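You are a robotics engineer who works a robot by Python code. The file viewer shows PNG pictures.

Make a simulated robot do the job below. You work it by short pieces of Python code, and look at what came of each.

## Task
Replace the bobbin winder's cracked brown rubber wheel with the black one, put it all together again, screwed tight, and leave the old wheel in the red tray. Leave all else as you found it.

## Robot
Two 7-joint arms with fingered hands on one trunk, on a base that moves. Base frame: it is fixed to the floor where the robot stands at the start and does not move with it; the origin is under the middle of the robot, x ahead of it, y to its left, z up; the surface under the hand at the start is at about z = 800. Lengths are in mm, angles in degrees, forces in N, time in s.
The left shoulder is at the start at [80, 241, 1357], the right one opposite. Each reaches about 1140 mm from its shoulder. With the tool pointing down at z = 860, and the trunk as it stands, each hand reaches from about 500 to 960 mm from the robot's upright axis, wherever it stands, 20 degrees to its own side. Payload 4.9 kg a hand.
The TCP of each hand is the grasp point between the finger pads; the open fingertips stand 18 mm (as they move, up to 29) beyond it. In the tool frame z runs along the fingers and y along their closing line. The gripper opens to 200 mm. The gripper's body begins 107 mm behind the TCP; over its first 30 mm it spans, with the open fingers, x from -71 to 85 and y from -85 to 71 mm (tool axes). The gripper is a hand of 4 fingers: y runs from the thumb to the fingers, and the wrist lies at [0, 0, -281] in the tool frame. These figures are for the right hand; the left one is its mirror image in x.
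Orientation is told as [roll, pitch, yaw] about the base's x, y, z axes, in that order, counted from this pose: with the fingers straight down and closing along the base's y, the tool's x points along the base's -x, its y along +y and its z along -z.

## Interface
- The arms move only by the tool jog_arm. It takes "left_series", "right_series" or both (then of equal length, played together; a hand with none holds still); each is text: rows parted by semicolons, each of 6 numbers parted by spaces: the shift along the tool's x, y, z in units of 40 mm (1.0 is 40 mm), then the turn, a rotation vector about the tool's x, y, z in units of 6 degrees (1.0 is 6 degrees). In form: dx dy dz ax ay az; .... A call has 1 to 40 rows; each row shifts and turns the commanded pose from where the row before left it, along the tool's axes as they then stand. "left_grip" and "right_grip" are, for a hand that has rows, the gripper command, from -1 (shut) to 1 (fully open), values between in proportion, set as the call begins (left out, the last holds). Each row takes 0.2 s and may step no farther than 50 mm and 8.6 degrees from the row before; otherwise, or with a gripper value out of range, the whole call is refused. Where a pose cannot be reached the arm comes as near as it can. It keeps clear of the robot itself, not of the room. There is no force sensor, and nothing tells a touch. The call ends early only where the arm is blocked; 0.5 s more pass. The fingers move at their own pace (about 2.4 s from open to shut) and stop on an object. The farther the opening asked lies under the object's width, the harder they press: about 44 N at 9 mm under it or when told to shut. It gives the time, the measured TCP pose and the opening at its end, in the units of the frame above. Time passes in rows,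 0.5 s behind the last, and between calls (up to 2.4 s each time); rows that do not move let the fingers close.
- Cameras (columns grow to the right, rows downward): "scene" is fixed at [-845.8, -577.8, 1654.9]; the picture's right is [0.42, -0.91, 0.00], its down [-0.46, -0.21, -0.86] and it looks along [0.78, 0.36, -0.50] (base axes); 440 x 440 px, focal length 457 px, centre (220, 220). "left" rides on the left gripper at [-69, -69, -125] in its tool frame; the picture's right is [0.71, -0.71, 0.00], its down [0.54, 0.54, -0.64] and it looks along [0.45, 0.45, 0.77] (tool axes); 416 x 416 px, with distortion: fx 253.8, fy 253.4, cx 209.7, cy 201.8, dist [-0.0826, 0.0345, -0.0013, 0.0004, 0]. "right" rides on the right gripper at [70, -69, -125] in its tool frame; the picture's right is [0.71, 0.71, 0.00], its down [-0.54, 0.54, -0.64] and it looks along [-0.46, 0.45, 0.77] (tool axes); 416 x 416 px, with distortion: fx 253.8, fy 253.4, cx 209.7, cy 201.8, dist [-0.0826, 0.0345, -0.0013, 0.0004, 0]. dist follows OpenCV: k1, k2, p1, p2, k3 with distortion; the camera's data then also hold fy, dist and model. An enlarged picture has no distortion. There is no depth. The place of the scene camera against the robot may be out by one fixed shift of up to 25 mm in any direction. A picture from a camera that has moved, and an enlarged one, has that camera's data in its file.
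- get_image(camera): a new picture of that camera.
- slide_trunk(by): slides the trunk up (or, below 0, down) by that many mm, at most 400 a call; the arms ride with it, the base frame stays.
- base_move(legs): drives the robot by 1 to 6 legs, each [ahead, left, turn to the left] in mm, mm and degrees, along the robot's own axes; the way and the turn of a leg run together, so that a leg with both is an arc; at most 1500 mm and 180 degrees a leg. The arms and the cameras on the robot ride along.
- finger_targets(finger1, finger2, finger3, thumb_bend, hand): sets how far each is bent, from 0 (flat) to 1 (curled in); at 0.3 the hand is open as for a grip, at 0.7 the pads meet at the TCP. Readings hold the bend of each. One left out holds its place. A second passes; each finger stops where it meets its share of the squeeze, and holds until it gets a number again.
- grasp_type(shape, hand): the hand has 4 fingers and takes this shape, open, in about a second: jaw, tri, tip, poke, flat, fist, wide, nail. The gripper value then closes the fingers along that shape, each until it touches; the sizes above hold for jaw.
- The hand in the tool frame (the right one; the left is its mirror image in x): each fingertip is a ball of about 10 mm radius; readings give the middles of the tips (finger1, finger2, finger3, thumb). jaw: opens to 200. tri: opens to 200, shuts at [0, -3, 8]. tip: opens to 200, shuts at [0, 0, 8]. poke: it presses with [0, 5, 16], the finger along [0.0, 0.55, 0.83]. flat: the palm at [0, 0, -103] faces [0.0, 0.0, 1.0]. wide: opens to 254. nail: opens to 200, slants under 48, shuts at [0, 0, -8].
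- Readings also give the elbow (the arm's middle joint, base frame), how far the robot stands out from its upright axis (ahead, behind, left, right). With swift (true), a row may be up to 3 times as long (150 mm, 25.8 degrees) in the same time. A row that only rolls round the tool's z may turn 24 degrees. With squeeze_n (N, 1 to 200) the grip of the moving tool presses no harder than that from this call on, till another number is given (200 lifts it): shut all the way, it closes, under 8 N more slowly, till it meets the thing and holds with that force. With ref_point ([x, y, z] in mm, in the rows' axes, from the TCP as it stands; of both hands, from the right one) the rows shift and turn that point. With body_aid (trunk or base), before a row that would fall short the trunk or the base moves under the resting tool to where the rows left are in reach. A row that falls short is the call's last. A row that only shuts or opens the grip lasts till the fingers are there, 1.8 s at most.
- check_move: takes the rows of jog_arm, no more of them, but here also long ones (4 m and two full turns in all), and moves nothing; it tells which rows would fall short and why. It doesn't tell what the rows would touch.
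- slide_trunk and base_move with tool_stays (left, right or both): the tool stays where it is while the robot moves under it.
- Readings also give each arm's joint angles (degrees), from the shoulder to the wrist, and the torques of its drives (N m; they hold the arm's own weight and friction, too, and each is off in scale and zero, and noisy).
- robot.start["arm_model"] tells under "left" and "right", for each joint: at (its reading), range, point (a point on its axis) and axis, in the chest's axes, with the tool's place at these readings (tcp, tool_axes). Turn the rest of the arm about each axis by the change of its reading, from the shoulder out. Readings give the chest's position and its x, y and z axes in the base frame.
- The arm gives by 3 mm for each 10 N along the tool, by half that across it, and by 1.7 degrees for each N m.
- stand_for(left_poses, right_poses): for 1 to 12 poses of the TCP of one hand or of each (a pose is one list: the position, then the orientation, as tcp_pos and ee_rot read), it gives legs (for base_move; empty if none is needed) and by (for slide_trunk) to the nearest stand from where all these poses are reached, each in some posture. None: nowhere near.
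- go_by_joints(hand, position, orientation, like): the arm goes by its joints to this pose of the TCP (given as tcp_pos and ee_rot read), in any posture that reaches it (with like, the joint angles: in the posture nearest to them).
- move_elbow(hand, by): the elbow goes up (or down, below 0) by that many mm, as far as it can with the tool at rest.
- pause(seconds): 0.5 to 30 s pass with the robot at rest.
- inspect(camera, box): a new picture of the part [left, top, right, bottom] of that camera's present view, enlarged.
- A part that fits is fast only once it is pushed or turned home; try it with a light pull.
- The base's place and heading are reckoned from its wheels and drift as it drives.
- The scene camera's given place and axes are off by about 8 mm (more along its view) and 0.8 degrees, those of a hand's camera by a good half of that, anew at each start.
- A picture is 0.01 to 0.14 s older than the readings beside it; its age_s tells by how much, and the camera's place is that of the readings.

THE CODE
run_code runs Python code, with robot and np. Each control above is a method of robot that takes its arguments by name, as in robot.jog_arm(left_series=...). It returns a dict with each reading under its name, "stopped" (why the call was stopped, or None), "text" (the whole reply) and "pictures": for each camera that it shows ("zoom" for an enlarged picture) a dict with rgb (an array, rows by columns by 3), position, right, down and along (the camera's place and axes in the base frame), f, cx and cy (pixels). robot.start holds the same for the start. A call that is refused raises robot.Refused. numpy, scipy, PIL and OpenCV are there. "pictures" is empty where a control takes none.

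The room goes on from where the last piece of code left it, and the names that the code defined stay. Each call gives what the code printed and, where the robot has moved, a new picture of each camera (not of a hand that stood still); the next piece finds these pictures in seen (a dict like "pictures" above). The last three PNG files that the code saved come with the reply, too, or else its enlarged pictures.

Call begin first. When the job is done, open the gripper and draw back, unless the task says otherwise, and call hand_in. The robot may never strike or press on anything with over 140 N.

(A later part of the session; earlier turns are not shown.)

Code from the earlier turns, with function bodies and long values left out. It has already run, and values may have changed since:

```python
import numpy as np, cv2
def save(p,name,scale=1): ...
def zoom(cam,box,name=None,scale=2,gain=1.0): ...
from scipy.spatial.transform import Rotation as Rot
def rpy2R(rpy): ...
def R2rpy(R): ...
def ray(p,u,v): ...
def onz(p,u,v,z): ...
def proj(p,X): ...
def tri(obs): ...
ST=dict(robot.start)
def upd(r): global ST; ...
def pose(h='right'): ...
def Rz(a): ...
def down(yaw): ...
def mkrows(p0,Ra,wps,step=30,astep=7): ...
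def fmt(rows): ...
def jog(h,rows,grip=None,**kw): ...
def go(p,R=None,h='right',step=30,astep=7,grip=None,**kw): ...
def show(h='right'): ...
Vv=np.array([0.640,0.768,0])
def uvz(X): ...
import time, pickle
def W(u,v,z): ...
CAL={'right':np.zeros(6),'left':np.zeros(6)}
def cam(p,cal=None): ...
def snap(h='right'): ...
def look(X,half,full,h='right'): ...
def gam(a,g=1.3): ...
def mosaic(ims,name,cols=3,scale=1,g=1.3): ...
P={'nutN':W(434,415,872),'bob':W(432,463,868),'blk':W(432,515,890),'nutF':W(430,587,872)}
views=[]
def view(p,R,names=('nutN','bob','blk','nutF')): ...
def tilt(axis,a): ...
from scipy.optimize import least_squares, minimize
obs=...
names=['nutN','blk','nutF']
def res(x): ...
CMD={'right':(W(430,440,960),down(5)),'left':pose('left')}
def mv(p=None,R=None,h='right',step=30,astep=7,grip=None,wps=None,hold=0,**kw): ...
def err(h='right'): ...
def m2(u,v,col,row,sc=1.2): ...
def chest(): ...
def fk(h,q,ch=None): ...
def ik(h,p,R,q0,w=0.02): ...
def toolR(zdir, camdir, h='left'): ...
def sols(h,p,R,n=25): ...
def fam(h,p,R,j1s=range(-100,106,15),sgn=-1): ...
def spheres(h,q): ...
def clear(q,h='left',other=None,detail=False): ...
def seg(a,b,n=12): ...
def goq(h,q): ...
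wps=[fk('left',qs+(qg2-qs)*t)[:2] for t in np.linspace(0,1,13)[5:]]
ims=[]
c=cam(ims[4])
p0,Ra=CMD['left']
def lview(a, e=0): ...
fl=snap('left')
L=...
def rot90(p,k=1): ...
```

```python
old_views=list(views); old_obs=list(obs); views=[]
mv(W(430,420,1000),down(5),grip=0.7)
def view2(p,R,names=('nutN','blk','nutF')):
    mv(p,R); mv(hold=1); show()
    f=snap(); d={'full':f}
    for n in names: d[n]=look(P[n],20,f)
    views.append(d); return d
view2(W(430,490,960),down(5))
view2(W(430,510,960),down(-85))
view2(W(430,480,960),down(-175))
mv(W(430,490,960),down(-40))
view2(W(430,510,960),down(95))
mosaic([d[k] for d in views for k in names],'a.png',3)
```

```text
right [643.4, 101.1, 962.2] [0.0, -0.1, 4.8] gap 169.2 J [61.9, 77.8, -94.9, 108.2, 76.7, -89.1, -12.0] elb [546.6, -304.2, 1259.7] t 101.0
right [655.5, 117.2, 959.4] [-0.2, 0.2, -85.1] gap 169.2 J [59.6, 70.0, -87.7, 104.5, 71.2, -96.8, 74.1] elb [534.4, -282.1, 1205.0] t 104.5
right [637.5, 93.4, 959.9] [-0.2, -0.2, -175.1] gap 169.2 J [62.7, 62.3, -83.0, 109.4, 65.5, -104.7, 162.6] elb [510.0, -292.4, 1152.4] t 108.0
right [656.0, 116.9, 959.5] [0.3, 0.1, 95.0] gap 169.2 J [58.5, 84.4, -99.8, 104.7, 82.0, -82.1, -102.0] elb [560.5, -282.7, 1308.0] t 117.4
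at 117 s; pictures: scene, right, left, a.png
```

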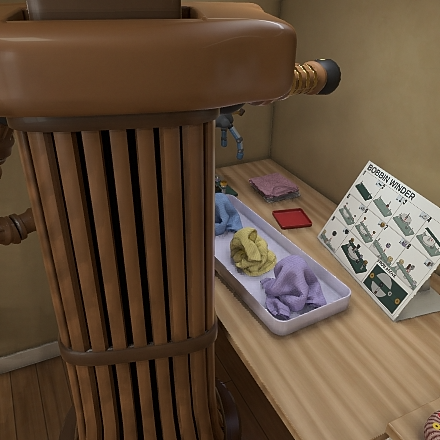

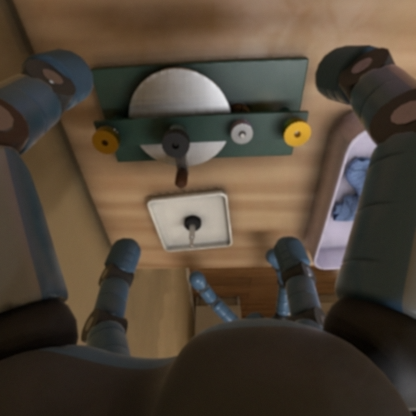

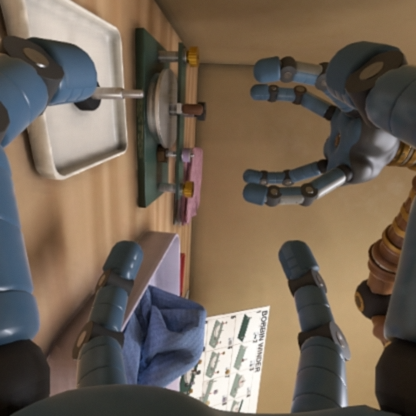

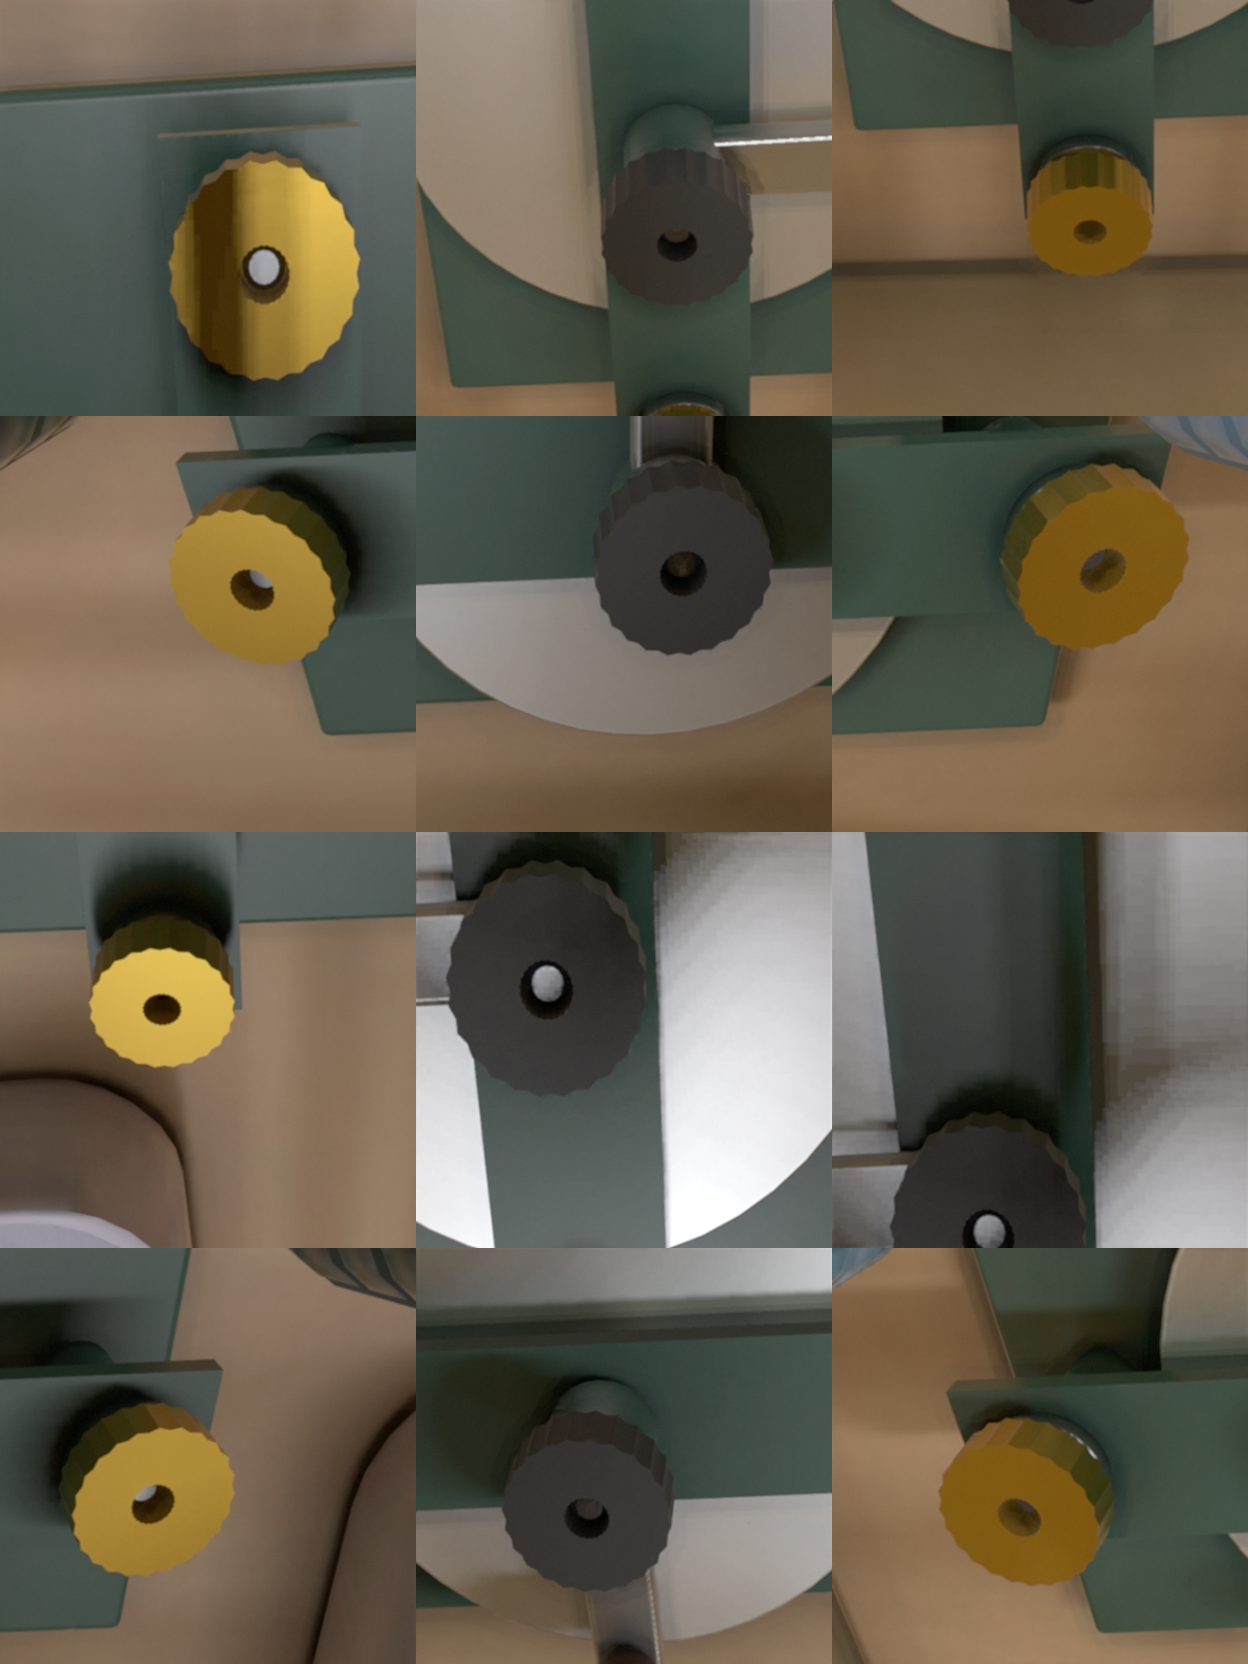

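```python
nobs=[(0,'nutN',265.5,274),(0,'blk',677-416,244),(0,'nutF',1090-832,231),
(1,'nutN',252.5,589-416),(1,'blk',683.5-416,573-416),(1,'nutF',1103-832,570-416),
(2,'nutN',162,1009.5-832),(2,'blk',546.5-416,990-832),
(3,'nutN',153,1504-1248),(3,'blk',587-416,1518.5-1248),(3,'nutF',1019-832,1517-1248)]
allv=old_views+views; allobs=old_obs+[(i+8,n,u,v) for i,n,u,v in nobs]
def shiftcam(c,dp,dr):
    q=dict(c); q['position']=c['position']+dp; Rm=Rot.from_rotvec(np.radians(dr)).as_matrix()
    for k in ('right','down','along'): q[k]=Rm@c[k]
    return q
def res(x):
    out=[]; E=x[19:].reshape(-1,6)
    for i,n,u,v in allobs:
        p=allv[i][n]; c=shiftcam(cam(p,x[:6]),E[i,:3],E[i,3:]); X=x[6+3*names.index(n):][:3]
        if i<8: X=Rz(x[18])@(X-[650,120,0])+[650,120,0]+x[15:18]
        out+=list((proj(c,X)-[u,v])/1.0)
    return np.r_[out,x[:3]/4,x[3:6]/0.5,E[:,:3].ravel()/0.55,E[:,3:].ravel()/0.07,x[17]/1]
x0=np.r_[CAL['right'],P['nutN'],P['blk'],P['nutF'],np.zeros(4),np.zeros(72)]
s=least_squares(res,x0); print(s.x[:6].round(2),s.x[15:19].round(2),2*s.cost,len(s.fun)-len(x0))
sd=np.sqrt(np.diag(np.linalg.inv(s.jac.T@s.jac))); print(sd[:19].round(2))
print(s.x[19:].reshape(-1,6).round(2))
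for k,n in enumerate(names): print(n,s.x[6+3*k:][:3].round(2),uvz(s.x[6+3*k:][:3]))
print(np.linalg.norm(s.x[6:8]-s.x[12:14]),np.linalg.norm(s.x[6:8]-s.x[9:11]))
```

```text
[ 2.22 -1.67 -2.23 -0.28  0.03  0.17] [  2.21 -10.72   0.02  -0.77] 37.464397454446235 56
[0.79 1.27 2.31 0.12 0.25 0.3  0.76 0.78 2.23 0.46 0.55 2.17 1.   1.22
 2.26 0.44 0.43 0.43 0.07]
[[-0.92  0.62  0.11  0.05  0.05  0.06]
 [ 0.57 -0.02 -0.19 -0.02 -0.02  0.01]
 [ 0.38  0.34  0.21  0.02 -0.02  0.03]
 [ 0.1  -0.54  0.49 -0.06  0.01  0.01]
 [ 0.19 -0.81  0.47 -0.02 -0.02 -0.04]
 [-0.34  0.32 -0.1   0.01  0.02 -0.01]
 [-0.34  0.41 -0.71  0.03 -0.   -0.01]
 [ 0.36 -0.33 -0.29 -0.03 -0.02 -0.02]
 [-0.12  0.07  0.1   0.01 -0.    0.05]
 [-0.84 -0.17 -0.13 -0.    0.05 -0.03]
 [ 0.42 -0.16 -0.44  0.01 -0.04  0.01]
 [ 0.54  0.26  0.47  0.01 -0.01 -0.05]]
nutN [596.31  54.96 864.43] [422.8 423.9 864.4]
blk [665.93 145.39 877.87] [418.4 537.9 877.9]
nutF [708.77 200.96 864.46] [415.7 608.  864.5]
184.28986238007963 114.12544320583044
at 117 s; pictures: none, as the robot has not moved
```

```python
for k,n in enumerate(names): P[n]=s.x[6+3*k:][:3].copy()
CAL['right']=s.x[:6].copy()
view2(W(370,510,1000),down(95))
view2(W(550,510,940),down(95))
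view2(W(500,510,1080),down(95))
view2(W(400,510,980),tilt(Vv,-22)@down(95))
mosaic([d[k] for d in views[4:] for k in names],'a.png',3)
```

```text
right [607.2, 156.2, 1001.9] [0.0, 0.1, 95.0] gap 169.2 J [54.8, 87.1, -96.6, 109.9, 84.8, -84.8, -93.7] elb [573.1, -253.7, 1328.3] t 118.9
right [750.5, 40.3, 938.1] [0.0, 0.1, 95.0] gap 169.2 J [63.1, 84.0, -100.7, 93.0, 83.2, -79.6, -118.1] elb [549.5, -316.6, 1302.1] t 121.8
right [709.4, 73.1, 1081.2] [0.0, 0.1, 95.0] gap 169.2 J [62.5, 92.6, -91.4, 101.2, 92.1, -88.1, -110.6] elb [553.2, -312.6, 1375.7] t 124.3
right [634.6, 138.6, 981.1] [-16.0, 15.3, 92.7] gap 169.2 J [46.4, 92.4, -106.6, 111.3, 72.1, -91.0, -82.3] elb [584.7, -191.4, 1363.7] t 126.8
at 127 s; pictures: scene, right, a.png
```

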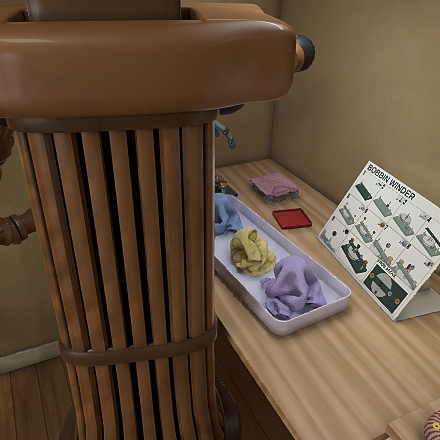

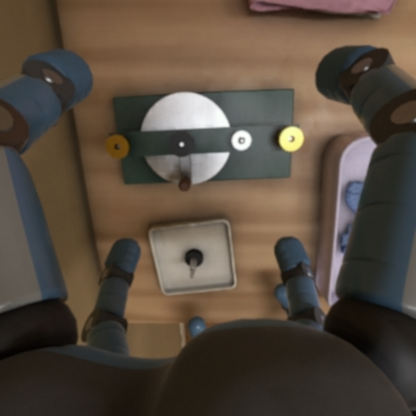

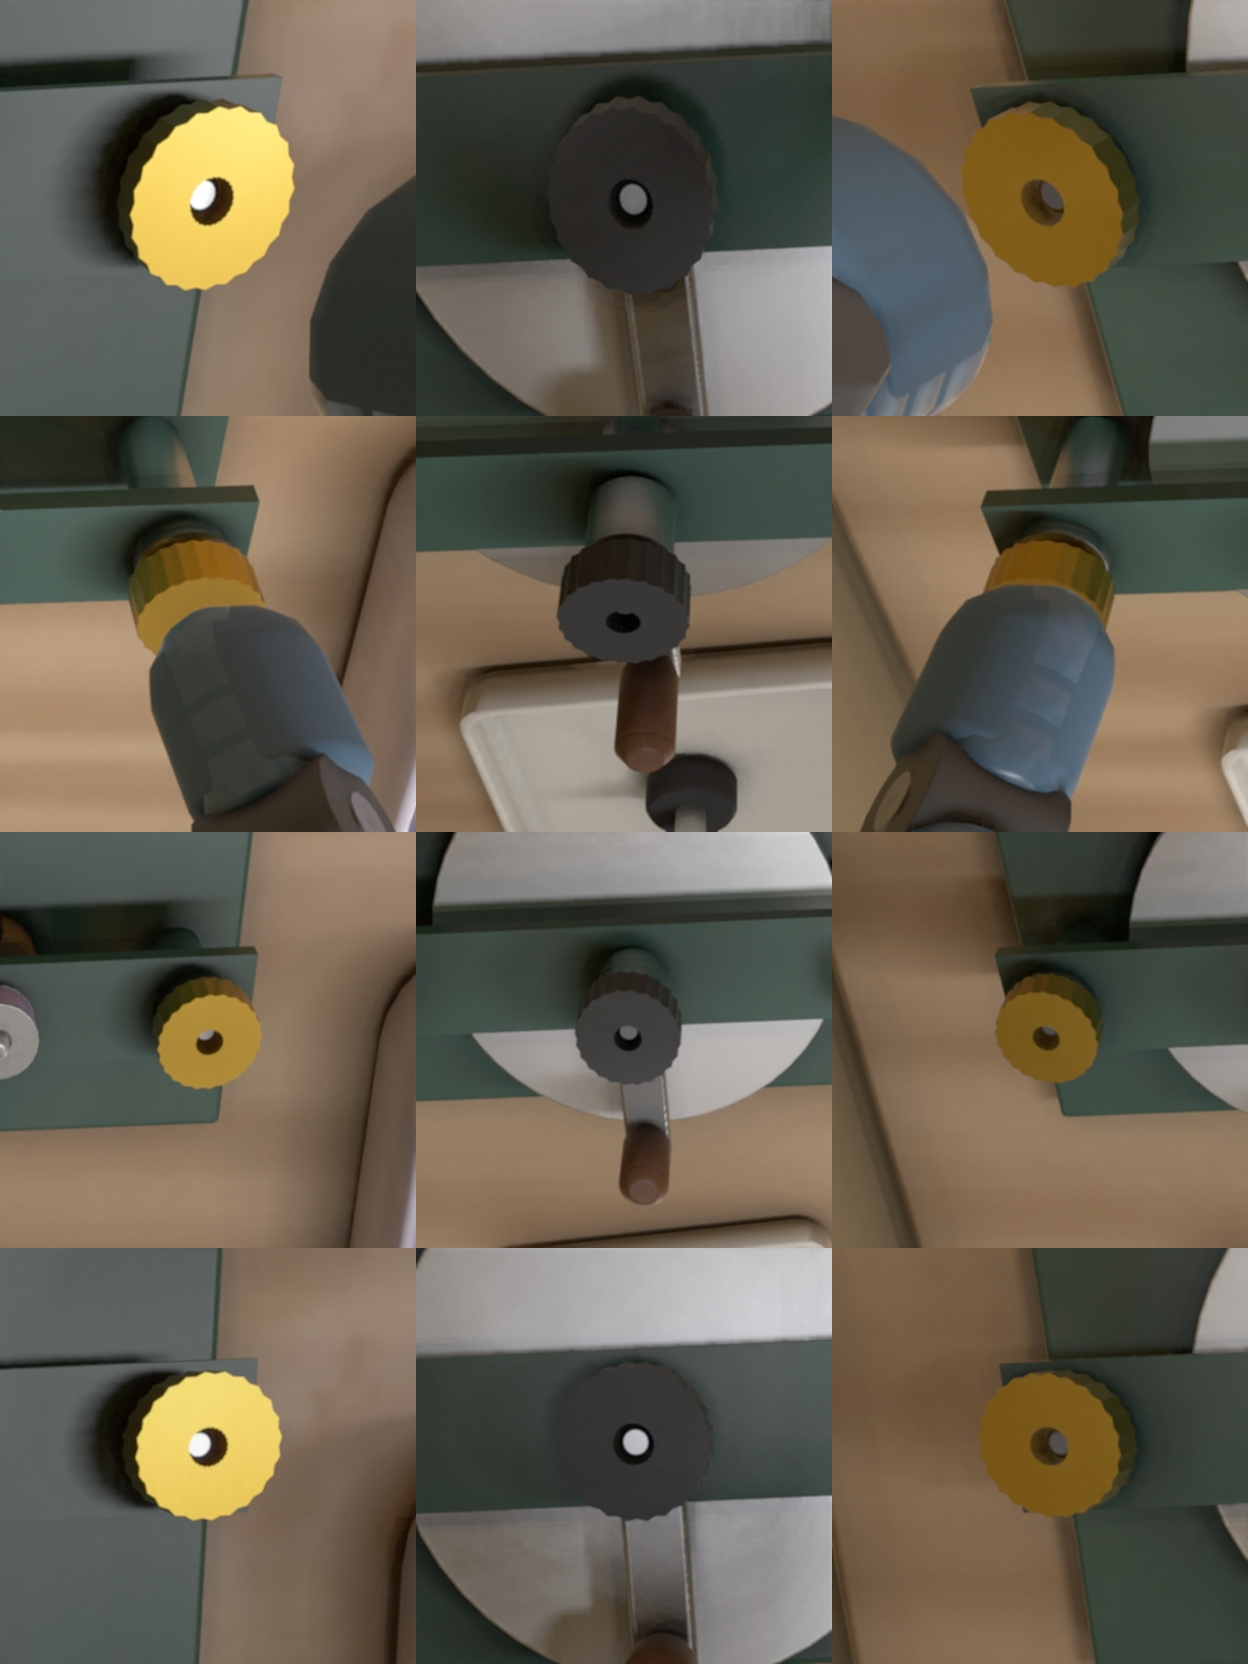

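```python
nobs+=[(4,'nutN',212,201),(4,'blk',631.5-416,204),(4,'nutF',1043-832,202.5),
(5,'blk',623-416,622-416),
(6,'nutN',209.5,1042.5-832),(6,'blk',628-416,1038-832),(6,'nutF',1046-832,1038-832),
(7,'nutN',208.5,1446-1248),(7,'blk',633.5-416,1444-1248),(7,'nutF',1049-832,1445-1248)]
allv=old_views+views; allobs=old_obs+[(i+8,n,u,v) for i,n,u,v in nobs]
x0=np.r_[s.x,np.zeros(24)]
s=least_squares(res,x0); print(s.x[:6].round(2),s.x[15:19].round(2),2*s.cost,len(s.fun)-len(x0))
sd=np.sqrt(np.diag(np.linalg.inv(s.jac.T@s.jac))); print(sd[:19].round(2))
print(s.x[19:].reshape(-1,6)[8:].round(2))
for k,n in enumerate(names): P[n]=s.x[6+3*k:][:3].copy(); print(n,P[n].round(2),uvz(P[n]))
CAL['right']=s.x[:6].copy()
print(np.linalg.norm(s.x[6:8]-s.x[12:14]),np.linalg.norm(s.x[6:8]-s.x[9:11]))
# winder frame: a along the bridge from the near post, b across (away from robot)
O=np.r_[P['nutN'][:2],0]; A=np.r_[(P['nutF']-P['nutN'])[:2],0]; A/=np.linalg.norm(A); B=np.array([A[1],-A[0],0]); Z=np.array([0,0,1.])
def Q(a,b,z): return O+A*a+B*b+Z*z
def abz(X): return np.array([(X-O)@A,(X-O)@B,X[2]]).round(2)
print(np.degrees(np.arctan2(A[1],A[0])),abz(P['blk']))
# left camera: align on the three hole centres
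lo=[('nutF',213/1.4,126/1.4),('blk',822/1.4-416,113/1.4),('nutN',871/1.4-416,731/1.4-416)]
def unrot(u,v): return 415-v,u
def resl(x): return np.r_[np.concatenate([proj(cam(L[n],x),P[n])-unrot(u,v) for n,u,v in lo]),x[:3]/3,x[3:]/0.4]
sl=least_squares(resl,np.zeros(6)); print(sl.x.round(2),sl.fun.round(1)); CAL['left']=sl.x.copy()
```

```text
[ 2.2  -0.68 -2.55 -0.33  0.04  0.1 ] [  2.03 -10.38   0.3   -0.77] 51.30816286813467 76
[0.51 0.95 1.3  0.11 0.14 0.17 0.38 0.4  1.34 0.3  0.28 1.33 0.51 0.47
 1.36 0.35 0.36 0.34 0.06]
[[-0.04 -0.16 -0.04 -0.01 -0.    0.05]
 [-0.81 -0.41 -0.23 -0.01  0.04 -0.04]
 [ 0.63 -0.37 -0.55  0.   -0.06  0.01]
 [ 0.6  -0.11  0.37 -0.02 -0.01 -0.05]
 [-0.02  0.2  -0.4   0.    0.   -0.03]
 [-0.36 -0.24  0.09 -0.01  0.02  0.03]
 [ 0.23  0.39 -0.    0.04 -0.03 -0.  ]
 [-0.23  0.69  0.86  0.06  0.02  0.  ]]
nutN [596.83  54.91 866.74] [423.2 424.1 866.7]
blk [665.89 144.83 880.05] [418.7 537.4 880. ]
nutF [708.39 200.07 866.77] [416.  607.  866.8]
183.0699983825624 113.3784379053461
52.455287858979865 [ 1.1338e+02 -4.0000e-02  8.8005e+02]
[-1.72 -1.16 12.03  0.18 -0.07 -0.13] [ 0.  -0.3 -0.4  1.5  0.3 -1.3 -0.6 -0.4  4.   0.4 -0.2 -0.3]
at 127 s; pictures: none, as the robot has not moved
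```

```python
def warp(p,o,e1,e2,r1,r2,ppm=10,c=None,g=1.3):
    # plane o+s*e1+t*e2 ; s runs to the right (r1), t runs upward (r2)
    c=cam(p) if c is None else c
    ss=np.linspace(r1[0],r1[1],int(round(abs(r1[1]-r1[0])*ppm))+1); tt=np.linspace(r2[1],r2[0],int(round(abs(r2[1]-r2[0])*ppm))+1)
    D=o[None,None]+ss[None,:,None]*e1+tt[:,None,None]*e2-c['position']
    z=D@c['along']; x=D@c['right']/z; y=D@c['down']/z
    if c.get('dist') is not None:
        k1,k2,p1,p2,k3=c['dist']; r2_=x*x+y*y; k=1+k1*r2_+k2*r2_**2; x,y=x*k+2*p1*x*y+p2*(r2_+2*x*x), y*k+p1*(r2_+2*y*y)+2*p2*x*y
    im=cv2.remap(p['rgb'],(c['cx']+c['f']*x).astype(np.float32),(c['cy']+c.get('fy',c['f'])*y).astype(np.float32),cv2.INTER_CUBIC)
    return gam(im,g) if g!=1 else im
def grid(im,r1,r2,ppm,d=5,alpha=0.25):
    ov=im.copy(); sx=lambda s:int(round(abs(s-r1[0])*ppm)); ty=lambda t:int(round(abs(r2[1]-t)*ppm))
    S1=np.arange(np.ceil(min(r1)/d)*d,max(r1)+.01,d); T1=np.arange(np.ceil(min(r2)/d)*d,max(r2)+.01,d)
    for s_ in S1: cv2.line(ov,(sx(s_),0),(sx(s_),im.shape[0]),(0,255,255),1)
    for t in T1: cv2.line(ov,(0,ty(t)),(im.shape[1],ty(t)),(0,255,255),1)
    im=cv2.addWeighted(ov,alpha,im,1-alpha,0)
    for s_ in S1:
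        if d*ppm>=40 or s_%(2*d)==0: cv2.putText(im,'%g'%s_,(sx(s_)-8,im.shape[0]-3),0,0.38,(255,255,255),1,cv2.LINE_AA)
    for t in T1: cv2.putText(im,'%g'%t,(1,ty(t)+4),0,0.38,(255,255,255),1,cv2.LINE_AA)
    return im
def side(p,a,z,half=25,b=0,ppm=10,c=None,hz=None,g=1.4,d=5):
    hz=hz or half; r1=(a+half,a-half); r2=(z-hz,z+hz)
    return grid(warp(p,O+B*b,A,Z,r1,r2,ppm,c,g),r1,r2,ppm,d)
def top(p,a,b,z,half=20,ppm=10,c=None,circ=(),g=1.3,d=5):
    # seen from the robot: a grows to the left, b upward
    r1=(a+half,a-half); r2=(b-half,b+half)
    im=grid(warp(p,O+Z*z,A,B,r1,r2,ppm,c,g),r1,r2,ppm,d)
    for ca,cb,cr in circ: cv2.circle(im,(int(round((r1[0]-ca)*ppm*16)),int(round((r2[1]-cb)*ppm*16))),int(round(cr*ppm*16)),(255,0,0),1,cv2.LINE_AA,4)
    return im
mosaic([side(L['nutF'],180,842,30,hz=36),side(L['blk'],113,850,30,hz=36),side(L['bob'],56,838,30,hz=36),side(L['nutN'],0,842,30,hz=36)],'a.png',2,1,1)
```

```text
at 127 s; pictures: a.png
```

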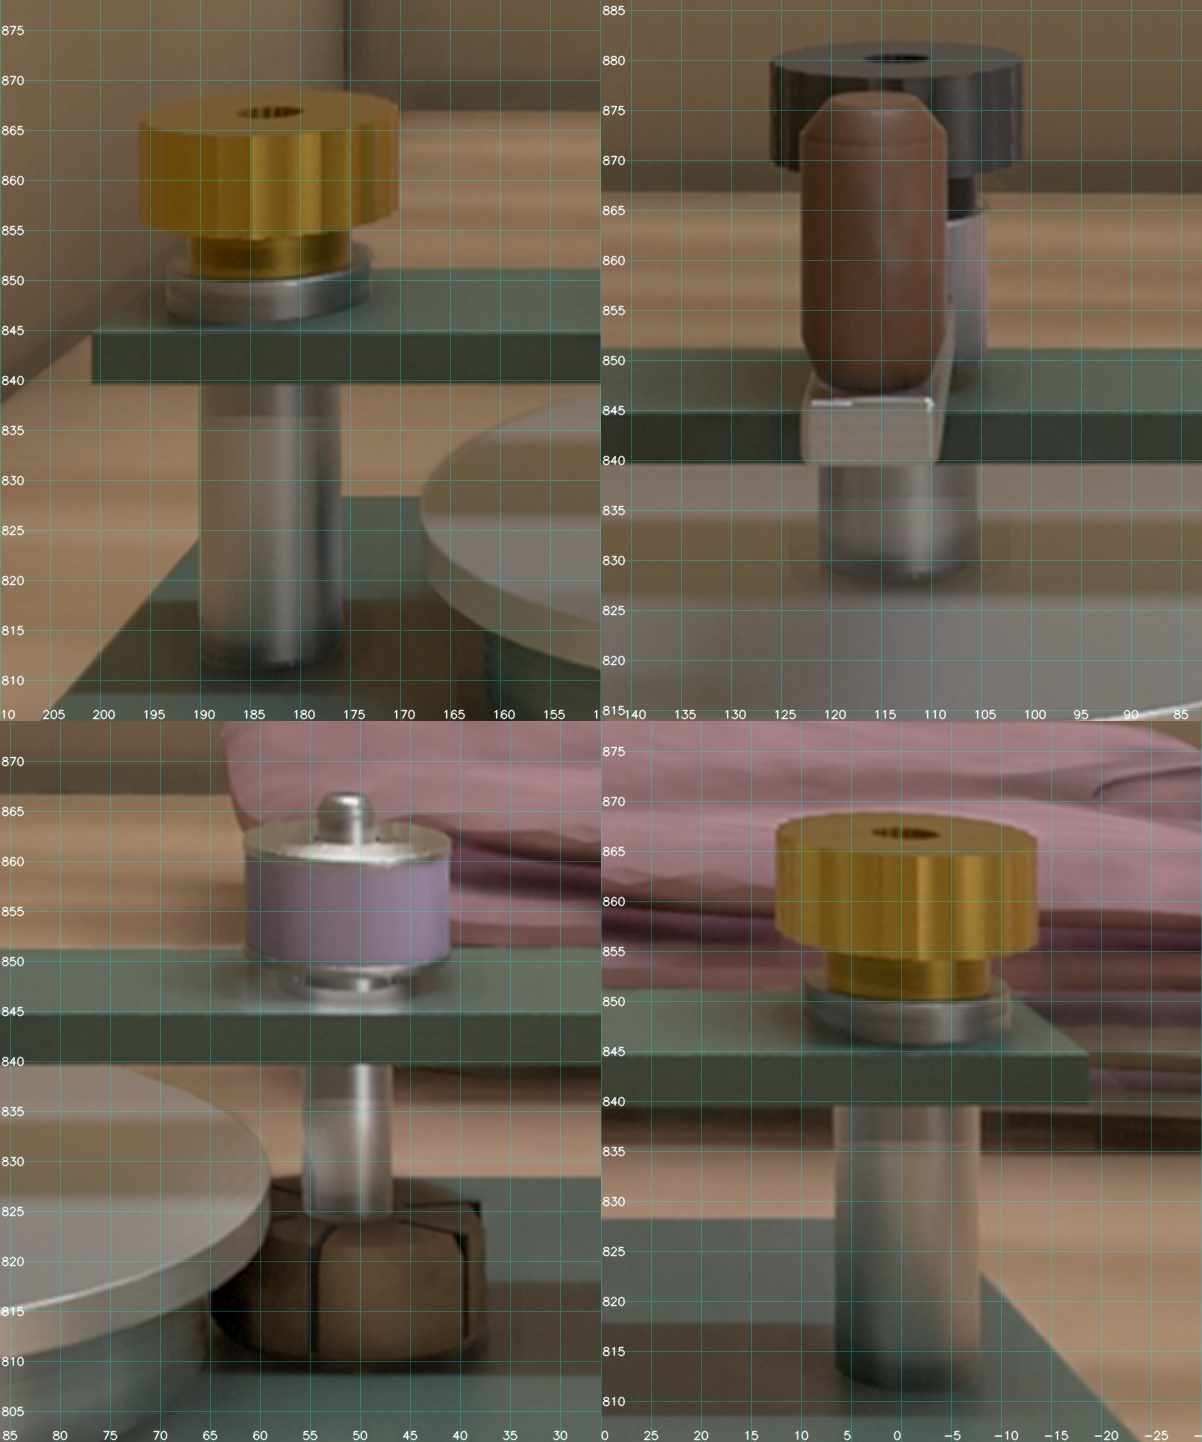

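```python
YA=52.455
def g4(gap): return gap/100-1
mv(Q(113.4,0,960),down(YA),grip=g4(26)); mv(Q(113.4,0,915),hold=2); show(); print(abz(pose()[0]),ST['right_fingertips'])
fl=snap('left'); zl=look(Q(113.4,0,935),90,fl,'left'); zl2=look(Q(113.4,0,900),45,fl,'left')
mosaic([side(zl,113.4,935,85,ppm=5,hz=75,d=10)],'a.png',1,1,1)
mosaic([side(zl2,113.4,903,45,ppm=10,hz=35)],'b.png',1,1,1)
```

```text
right [663.1, 146.3, 914.7] [0.2, 0.0, 52.4] gap 25.6 J [54.7, 79.8, -100.5, 99.1, 78.1, -81.3, -60.3] elb [566.2, -251.8, 1267.0] t 130.5
[112.84  -3.15 914.7 ] [[22.1, 0.4, 7.8], [0.2, 22.1, 8.4], [-22.0, -0.5, 8.2], [0.1, -22.4, 8.2]]
at 131 s; pictures: scene, right, a.png, b.png
```

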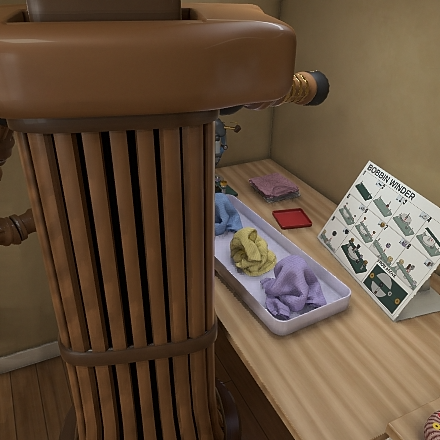

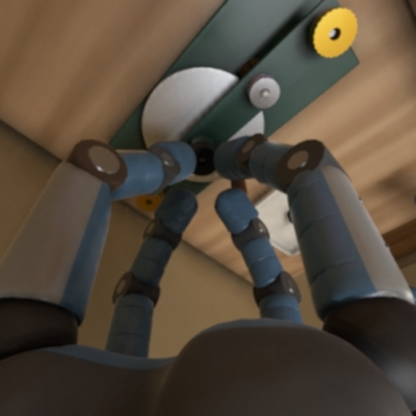

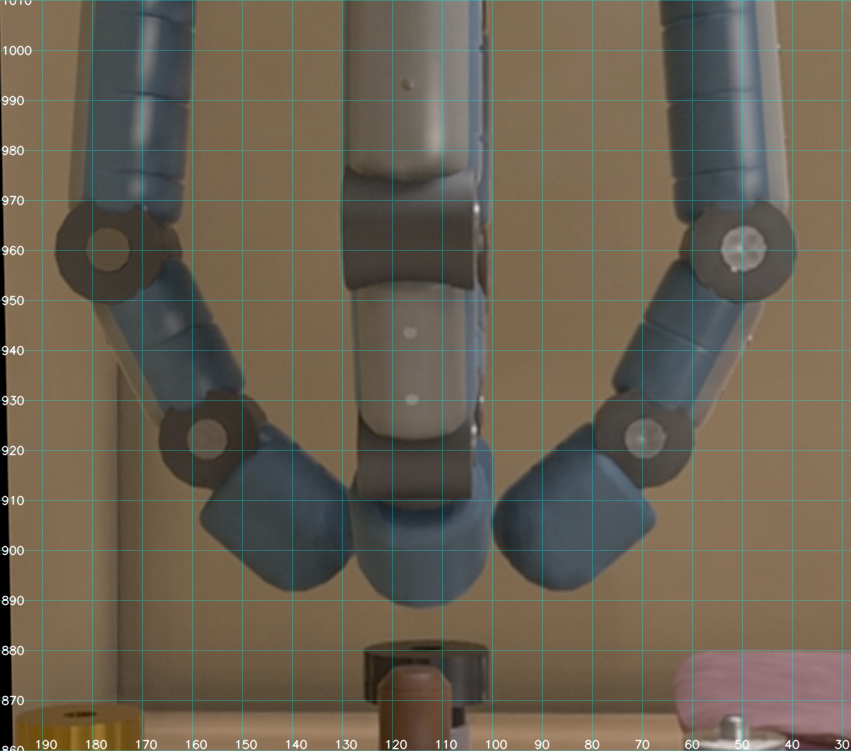

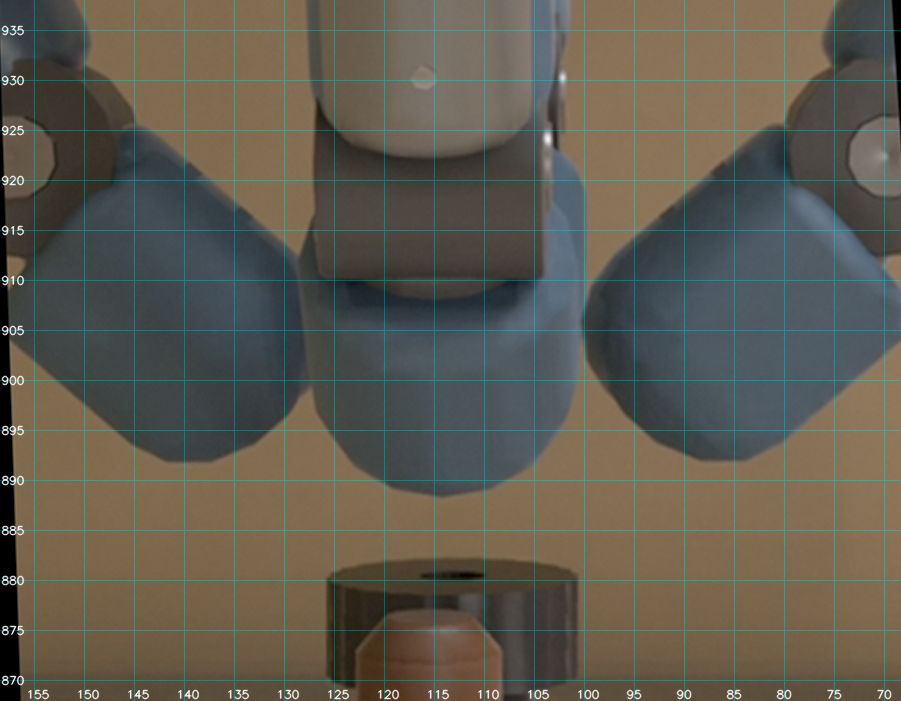

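```python
def rebase(h='right',k=1.0,z=True):
    p,R=pose(h); e=(p-CMD[h][0])*k
    if not z: e[2]=0
    CMD[h]=(CMD[h][0]+e,CMD[h][1])
def rebaseR(h='right'): CMD[h]=(CMD[h][0],pose(h)[1])
def sh(h='right'):
    p,R=pose(h); print(h,'abz',abz(p),'rot',ST[h+'_ee_rot'],'err',abz(O+p-CMD[h][0]),'gap',ST[h+'_finger_gap'],'t',ST['time'])
t0=time.time()
rebase()
mv(Q(113.4,0,915),down(7.45),grip=g4(42)); sh(); rebase(k=0.6)
mv(Q(113.4,0,895),step=10); sh(); rebase(k=0.5)
mv(Q(113.4,0,884.5),step=6); sh()
print(time.time()-t0)
def both(a,b,z,zl=None,half=25,name='a.png',circ=(),ppm=10,lb=None):
    global fr,fl,pr,pl
    fr=snap('right'); pr=look(Q(a,b,z),half*1.2,fr); fl=snap('left'); zl=zl or z; pl=look(Q(a,b,zl),half*1.1,fl,'left')
    mosaic([top(pr,a,b,z,half,ppm,circ=circ),side(pl,a,zl,half,b=b if lb is None else lb,ppm=ppm)],name,2,1,1)
both(113.4,0,880,875,30,circ=[(113.4,0,13),(113.4,0,3.2)])
print(time.time()-t0)
```

```text
right abz [1.1372e+02 4.6000e-01 9.1590e+02] rot [0.1, 0.2, 7.1] err [0.32 0.46 0.9 ] gap 42.5 t 132.3
right abz [113.98   2.28 896.3 ] rot [0.1, 0.3, 7.4] err [0.58 2.28 1.3 ] gap 42.5 t 133.4
right abz [111.67   0.91 884.  ] rot [0.1, 0.3, 7.4] err [-1.73  0.91 -0.5 ] gap 42.5 t 134.0
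2.6664860248565674
6.4316160678863525
at 134 s; pictures: scene, right, a.png
```

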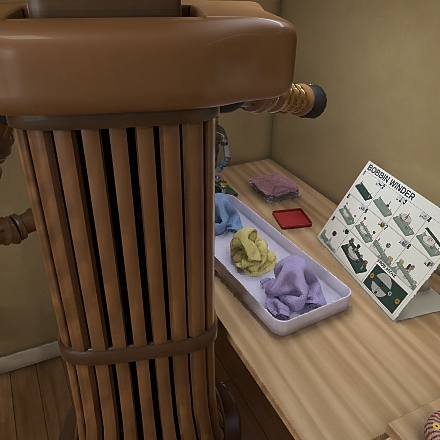

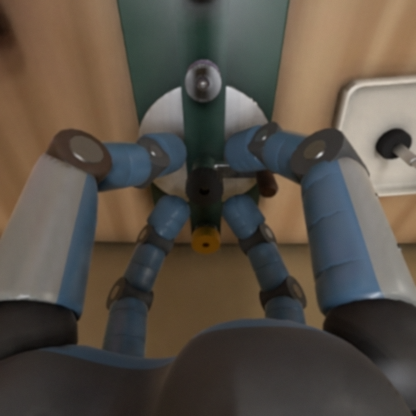

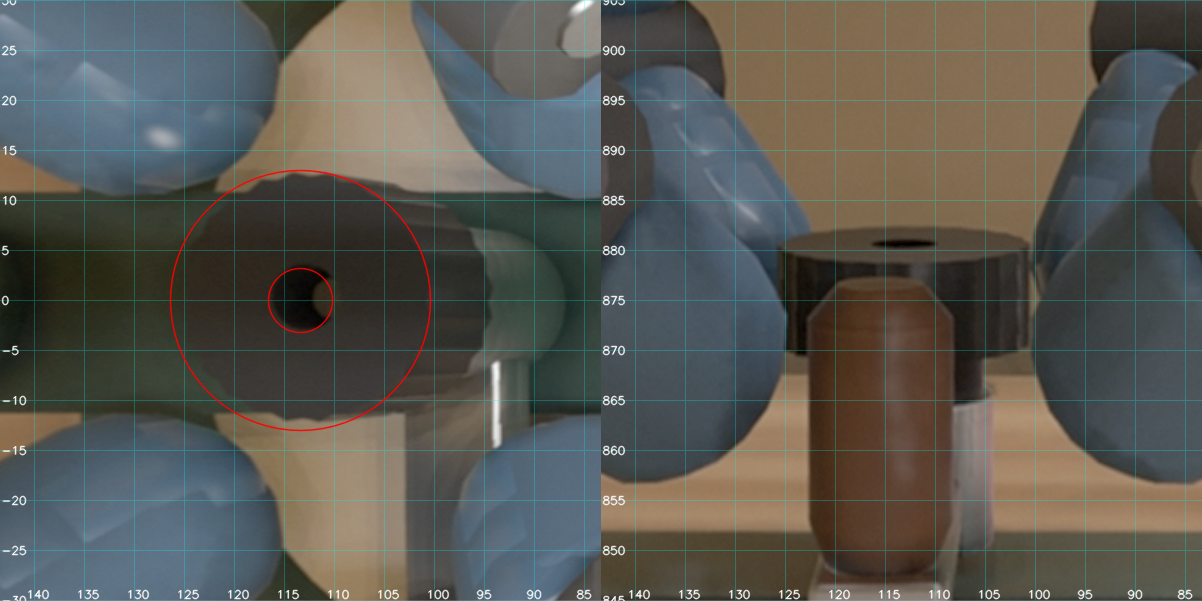

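```python
def nudge(da=0,db=0,dz=0,h='right',**kw):
    return mv(CMD[h][0]+A*da+B*db+Z*dz,h=h,**kw)
def tips(h='right'):
    t=np.array(ST[h+'_fingertips']); c=np.array([(t[0,0]+t[2,0])/2,(t[1,1]+t[3,1])/2,0]); R=pose(h)[1]
    print('  tips',np.abs([t[0,0],t[1,1],t[2,0],t[3,1]]),'z',t[:,2],'ctr ab',abz(O+R@c)[:2])
np.set_printoptions(suppress=True,linewidth=160)
nudge(0.9,-0.6); sh()
mv(grip=-1,squeeze_n=30); sh(); tips()
mv(hold=2); sh(); tips(); print(ST['right_joint torques'])
both(113.4,0,880,865,35,'a.png')
mv(R=down(19.45),astep=3); sh(); tips(); print(ST['right_joint torques'])
both(113.4,0,880,865,35,'b.png')
```

```text
right abz [114.98   0.13 883.6 ] rot [0.1, 0.3, 7.4] err [ 0.68  0.73 -0.9 ] gap 42.5 t 134.6
right abz [113.63  -0.48 882.4 ] rot [0.0, 0.2, 7.2] err [-0.67  0.12 -2.1 ] gap 20.4 t 136.5
  tips [19.5 18.8 18.5 17.9] z [7.1 6.8 6.9 7.9] ctr ab [-0.03 -0.67]
right abz [113.65  -0.62 882.3 ] rot [0.0, 0.1, 7.4] err [-0.65 -0.02 -2.2 ] gap 20.4 t 137.3
  tips [18.  18.6 18.5 17.9] z [8.  6.9 6.9 7.9] ctr ab [ 0.42 -0.07]
[-3.6, 26.73, 8.89, 0.59, 0.11, 0.53, 0.17]
right abz [113.55  -0.92 882.5 ] rot [-0.2, 0.0, 19.3] err [-0.75 -0.32 -2.  ] gap 20.2 t 138.5
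  tips [18.  18.1 17.9 17.9] z [7.1 6.2 6.9 7.9] ctr ab [ 0.01 -0.11]
[-3.59, 26.86, 9.43, 0.4, -0.25, 0.58, 0.17]
at 139 s; pictures: scene, right, a.png, b.png
```

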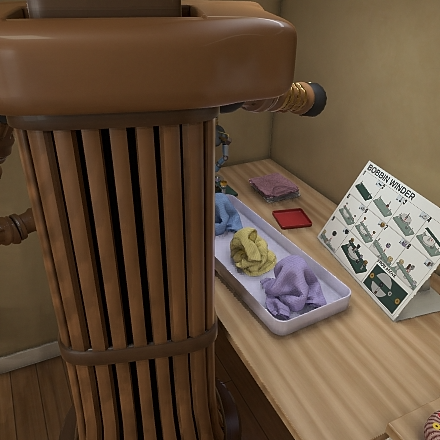

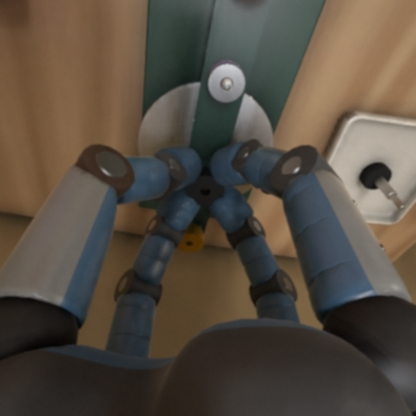

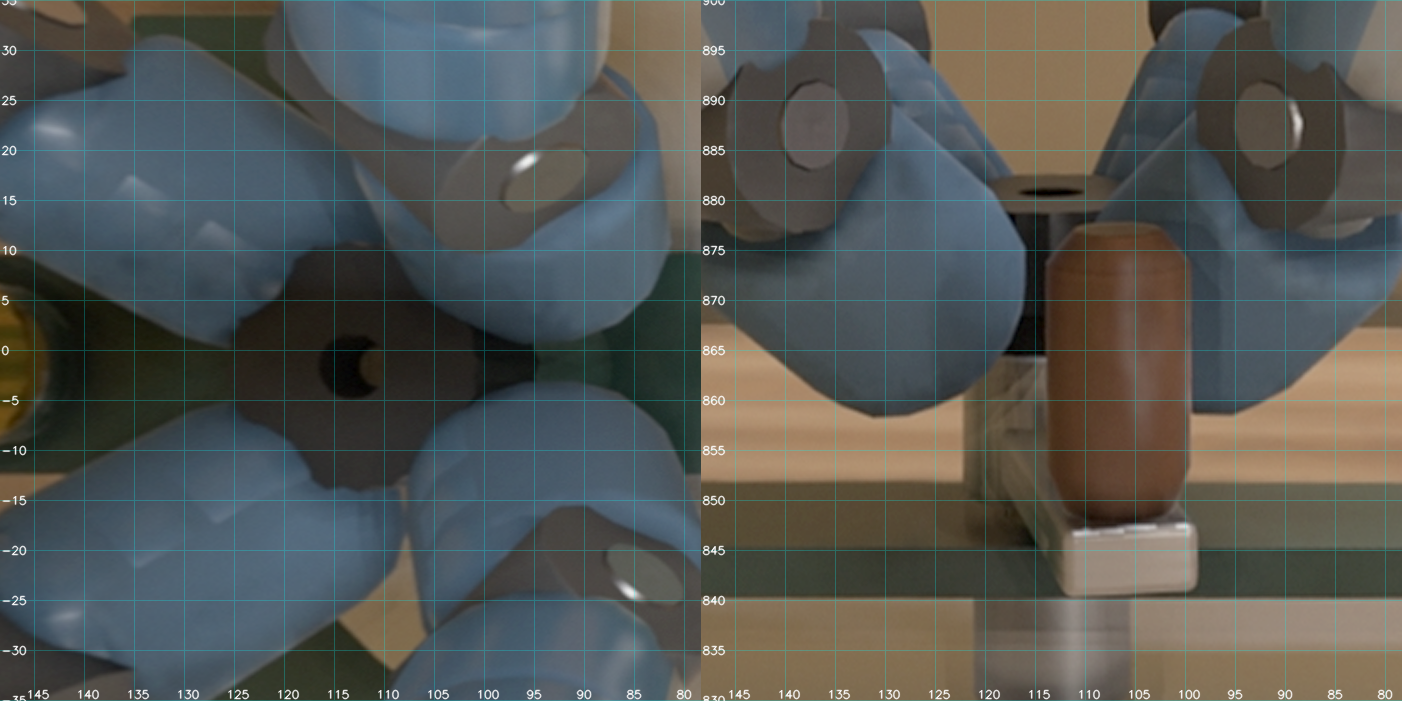

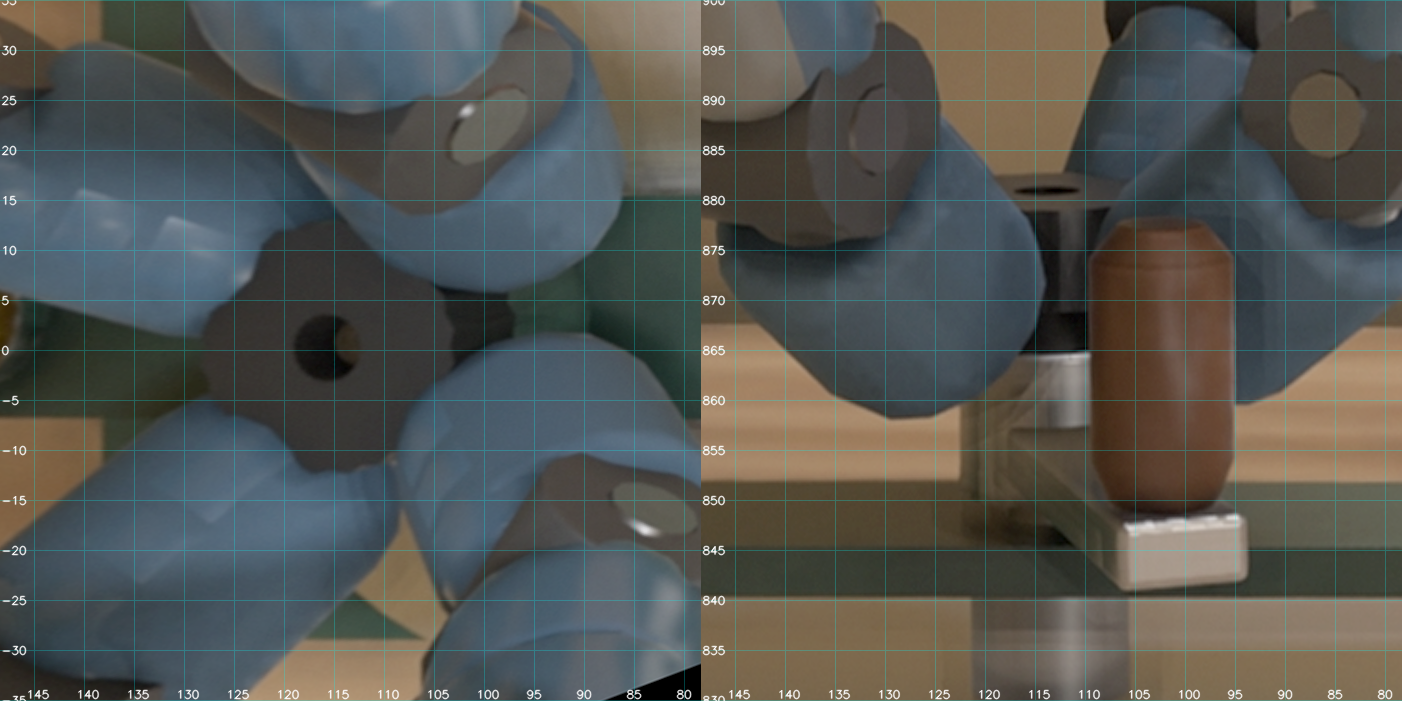

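```python
for d in allv[8:]+[{'full':fr}]:
    f=d['full']; p,R=f['tcp']; C=np.c_[f['right'],f['down'],f['along']]
    if d is allv[8]: M0=R.T@C
    print((R.T@(f['position']-p)).round(2),np.degrees(Rot.from_matrix((R.T@C)@M0.T).as_rotvec()).round(2),f['age_s'])
print(pr['position'],fr['position'],pr['age_s'])
for i in range(3):
    f=snap(); print(f['position'],ST['right_tcp_pos'],f['age_s'])
r=upd(robot.pause(seconds=1)); sh(); f=snap(); print(f['position'],ST['right_tcp_pos'])
both(113.4,0,880,865,35,'b.png')
```

```text
[  70.63  -68.11 -123.82] [-0. -0.  0.] 0.053
[  70.39  -67.11 -125.92] [ 0.04 -0.1  -0.16] 0.024
[  67.87  -71.36 -125.89] [-0.02 -0.14 -0.14] 0.028
[  68.17  -66.98 -124.73] [ 0.12 -0.12 -0.23] 0.039
[  69.09  -68.96 -125.08] [ 0.01 -0.04 -0.16] 0.041
[  68.13  -69.45 -124.78] [-0.01 -0.16 -0.16] 0.044
[  68.38  -67.72 -123.98] [ 0.01 -0.06 -0.03] 0.047
[  69.74  -67.74 -123.15] [ 0.11 -0.1  -0.29] 0.05
[  68.86  -69.99 -126.06] [-0.1  -0.21 -0.09] 0.031
[ 623.3   57.1 1008.8] [ 623.3   57.1 1008.8] 0.031
[ 623.3   57.1 1008.8] [665.3, 145.5, 882.5] 0.031
[ 623.3   57.1 1008.8] [665.3, 145.5, 882.5] 0.031
[ 623.3   57.1 1008.8] [665.3, 145.5, 882.5] 0.031
right abz [113.83  -0.88 882.5 ] rot [-0.1, 0.0, 19.3] err [-0.47 -0.28 -2.  ] gap 20.2 t 139.5
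[ 623.3   57.2 1008.9] [665.5, 145.7, 882.5]
at 140 s; pictures: scene, b.png
```

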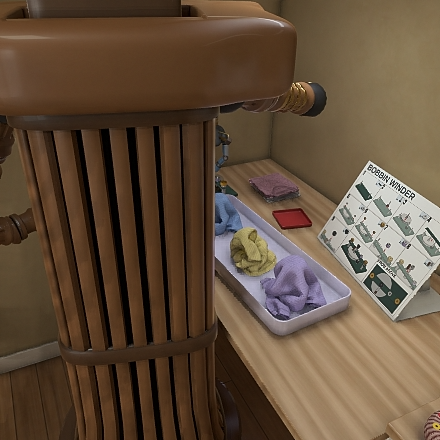

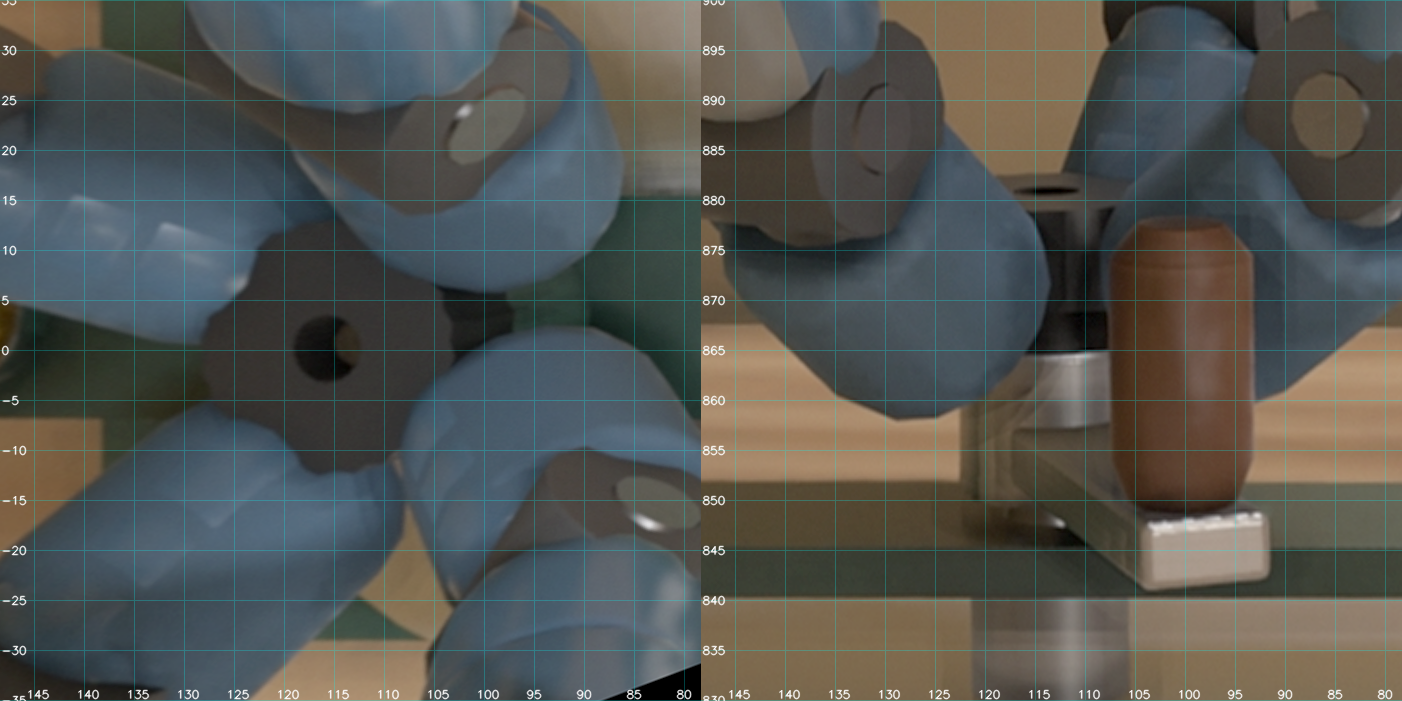

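```python
rebase(k=0.7)
mv(R=down(-60),astep=7); sh(); tips()
mv(R=down(-172.55),astep=7); sh(); tips()
mv(grip=g4(42)); sh()
nudge(dz=45,step=15); sh()
mv(R=down(-82.55),astep=20); mv(Q(113.4,0,960),down(7.45),astep=7,grip=0.2,hold=3)
both(113.4,10,856,860,60,ppm=5,lb=0)
```

```text
right abz [115.23  -0.2  883.3 ] rot [-0.2, -0.2, -60.0] err [1.27 0.6  0.2 ] gap 20.2 t 142.3
  tips [17.6 17.8 18.3 17.9] z [5.7 7.7 6.9 7.9] ctr ab [-0.18  0.3 ]
right abz [115.38   0.32 883.  ] rot [-0.1, 0.2, -172.4] err [ 1.41  1.12 -0.1 ] gap 20.1 t 146.1
  tips [18.1 17.3 17.8 17.2] z [7.6 7.1 6.7 7.3] ctr ab [0.07 0.14]
right abz [115.36  -1.18 885.6 ] rot [0.0, -0.1, -172.4] err [ 1.39 -0.38  2.5 ] gap 42.9 t 147.4
right abz [112.77  -2.09 929.3 ] rot [0.0, -0.1, -172.4] err [-1.2  -1.29  1.2 ] gap 42.5 t 148.4
at 153 s; pictures: scene, right, a.png
```

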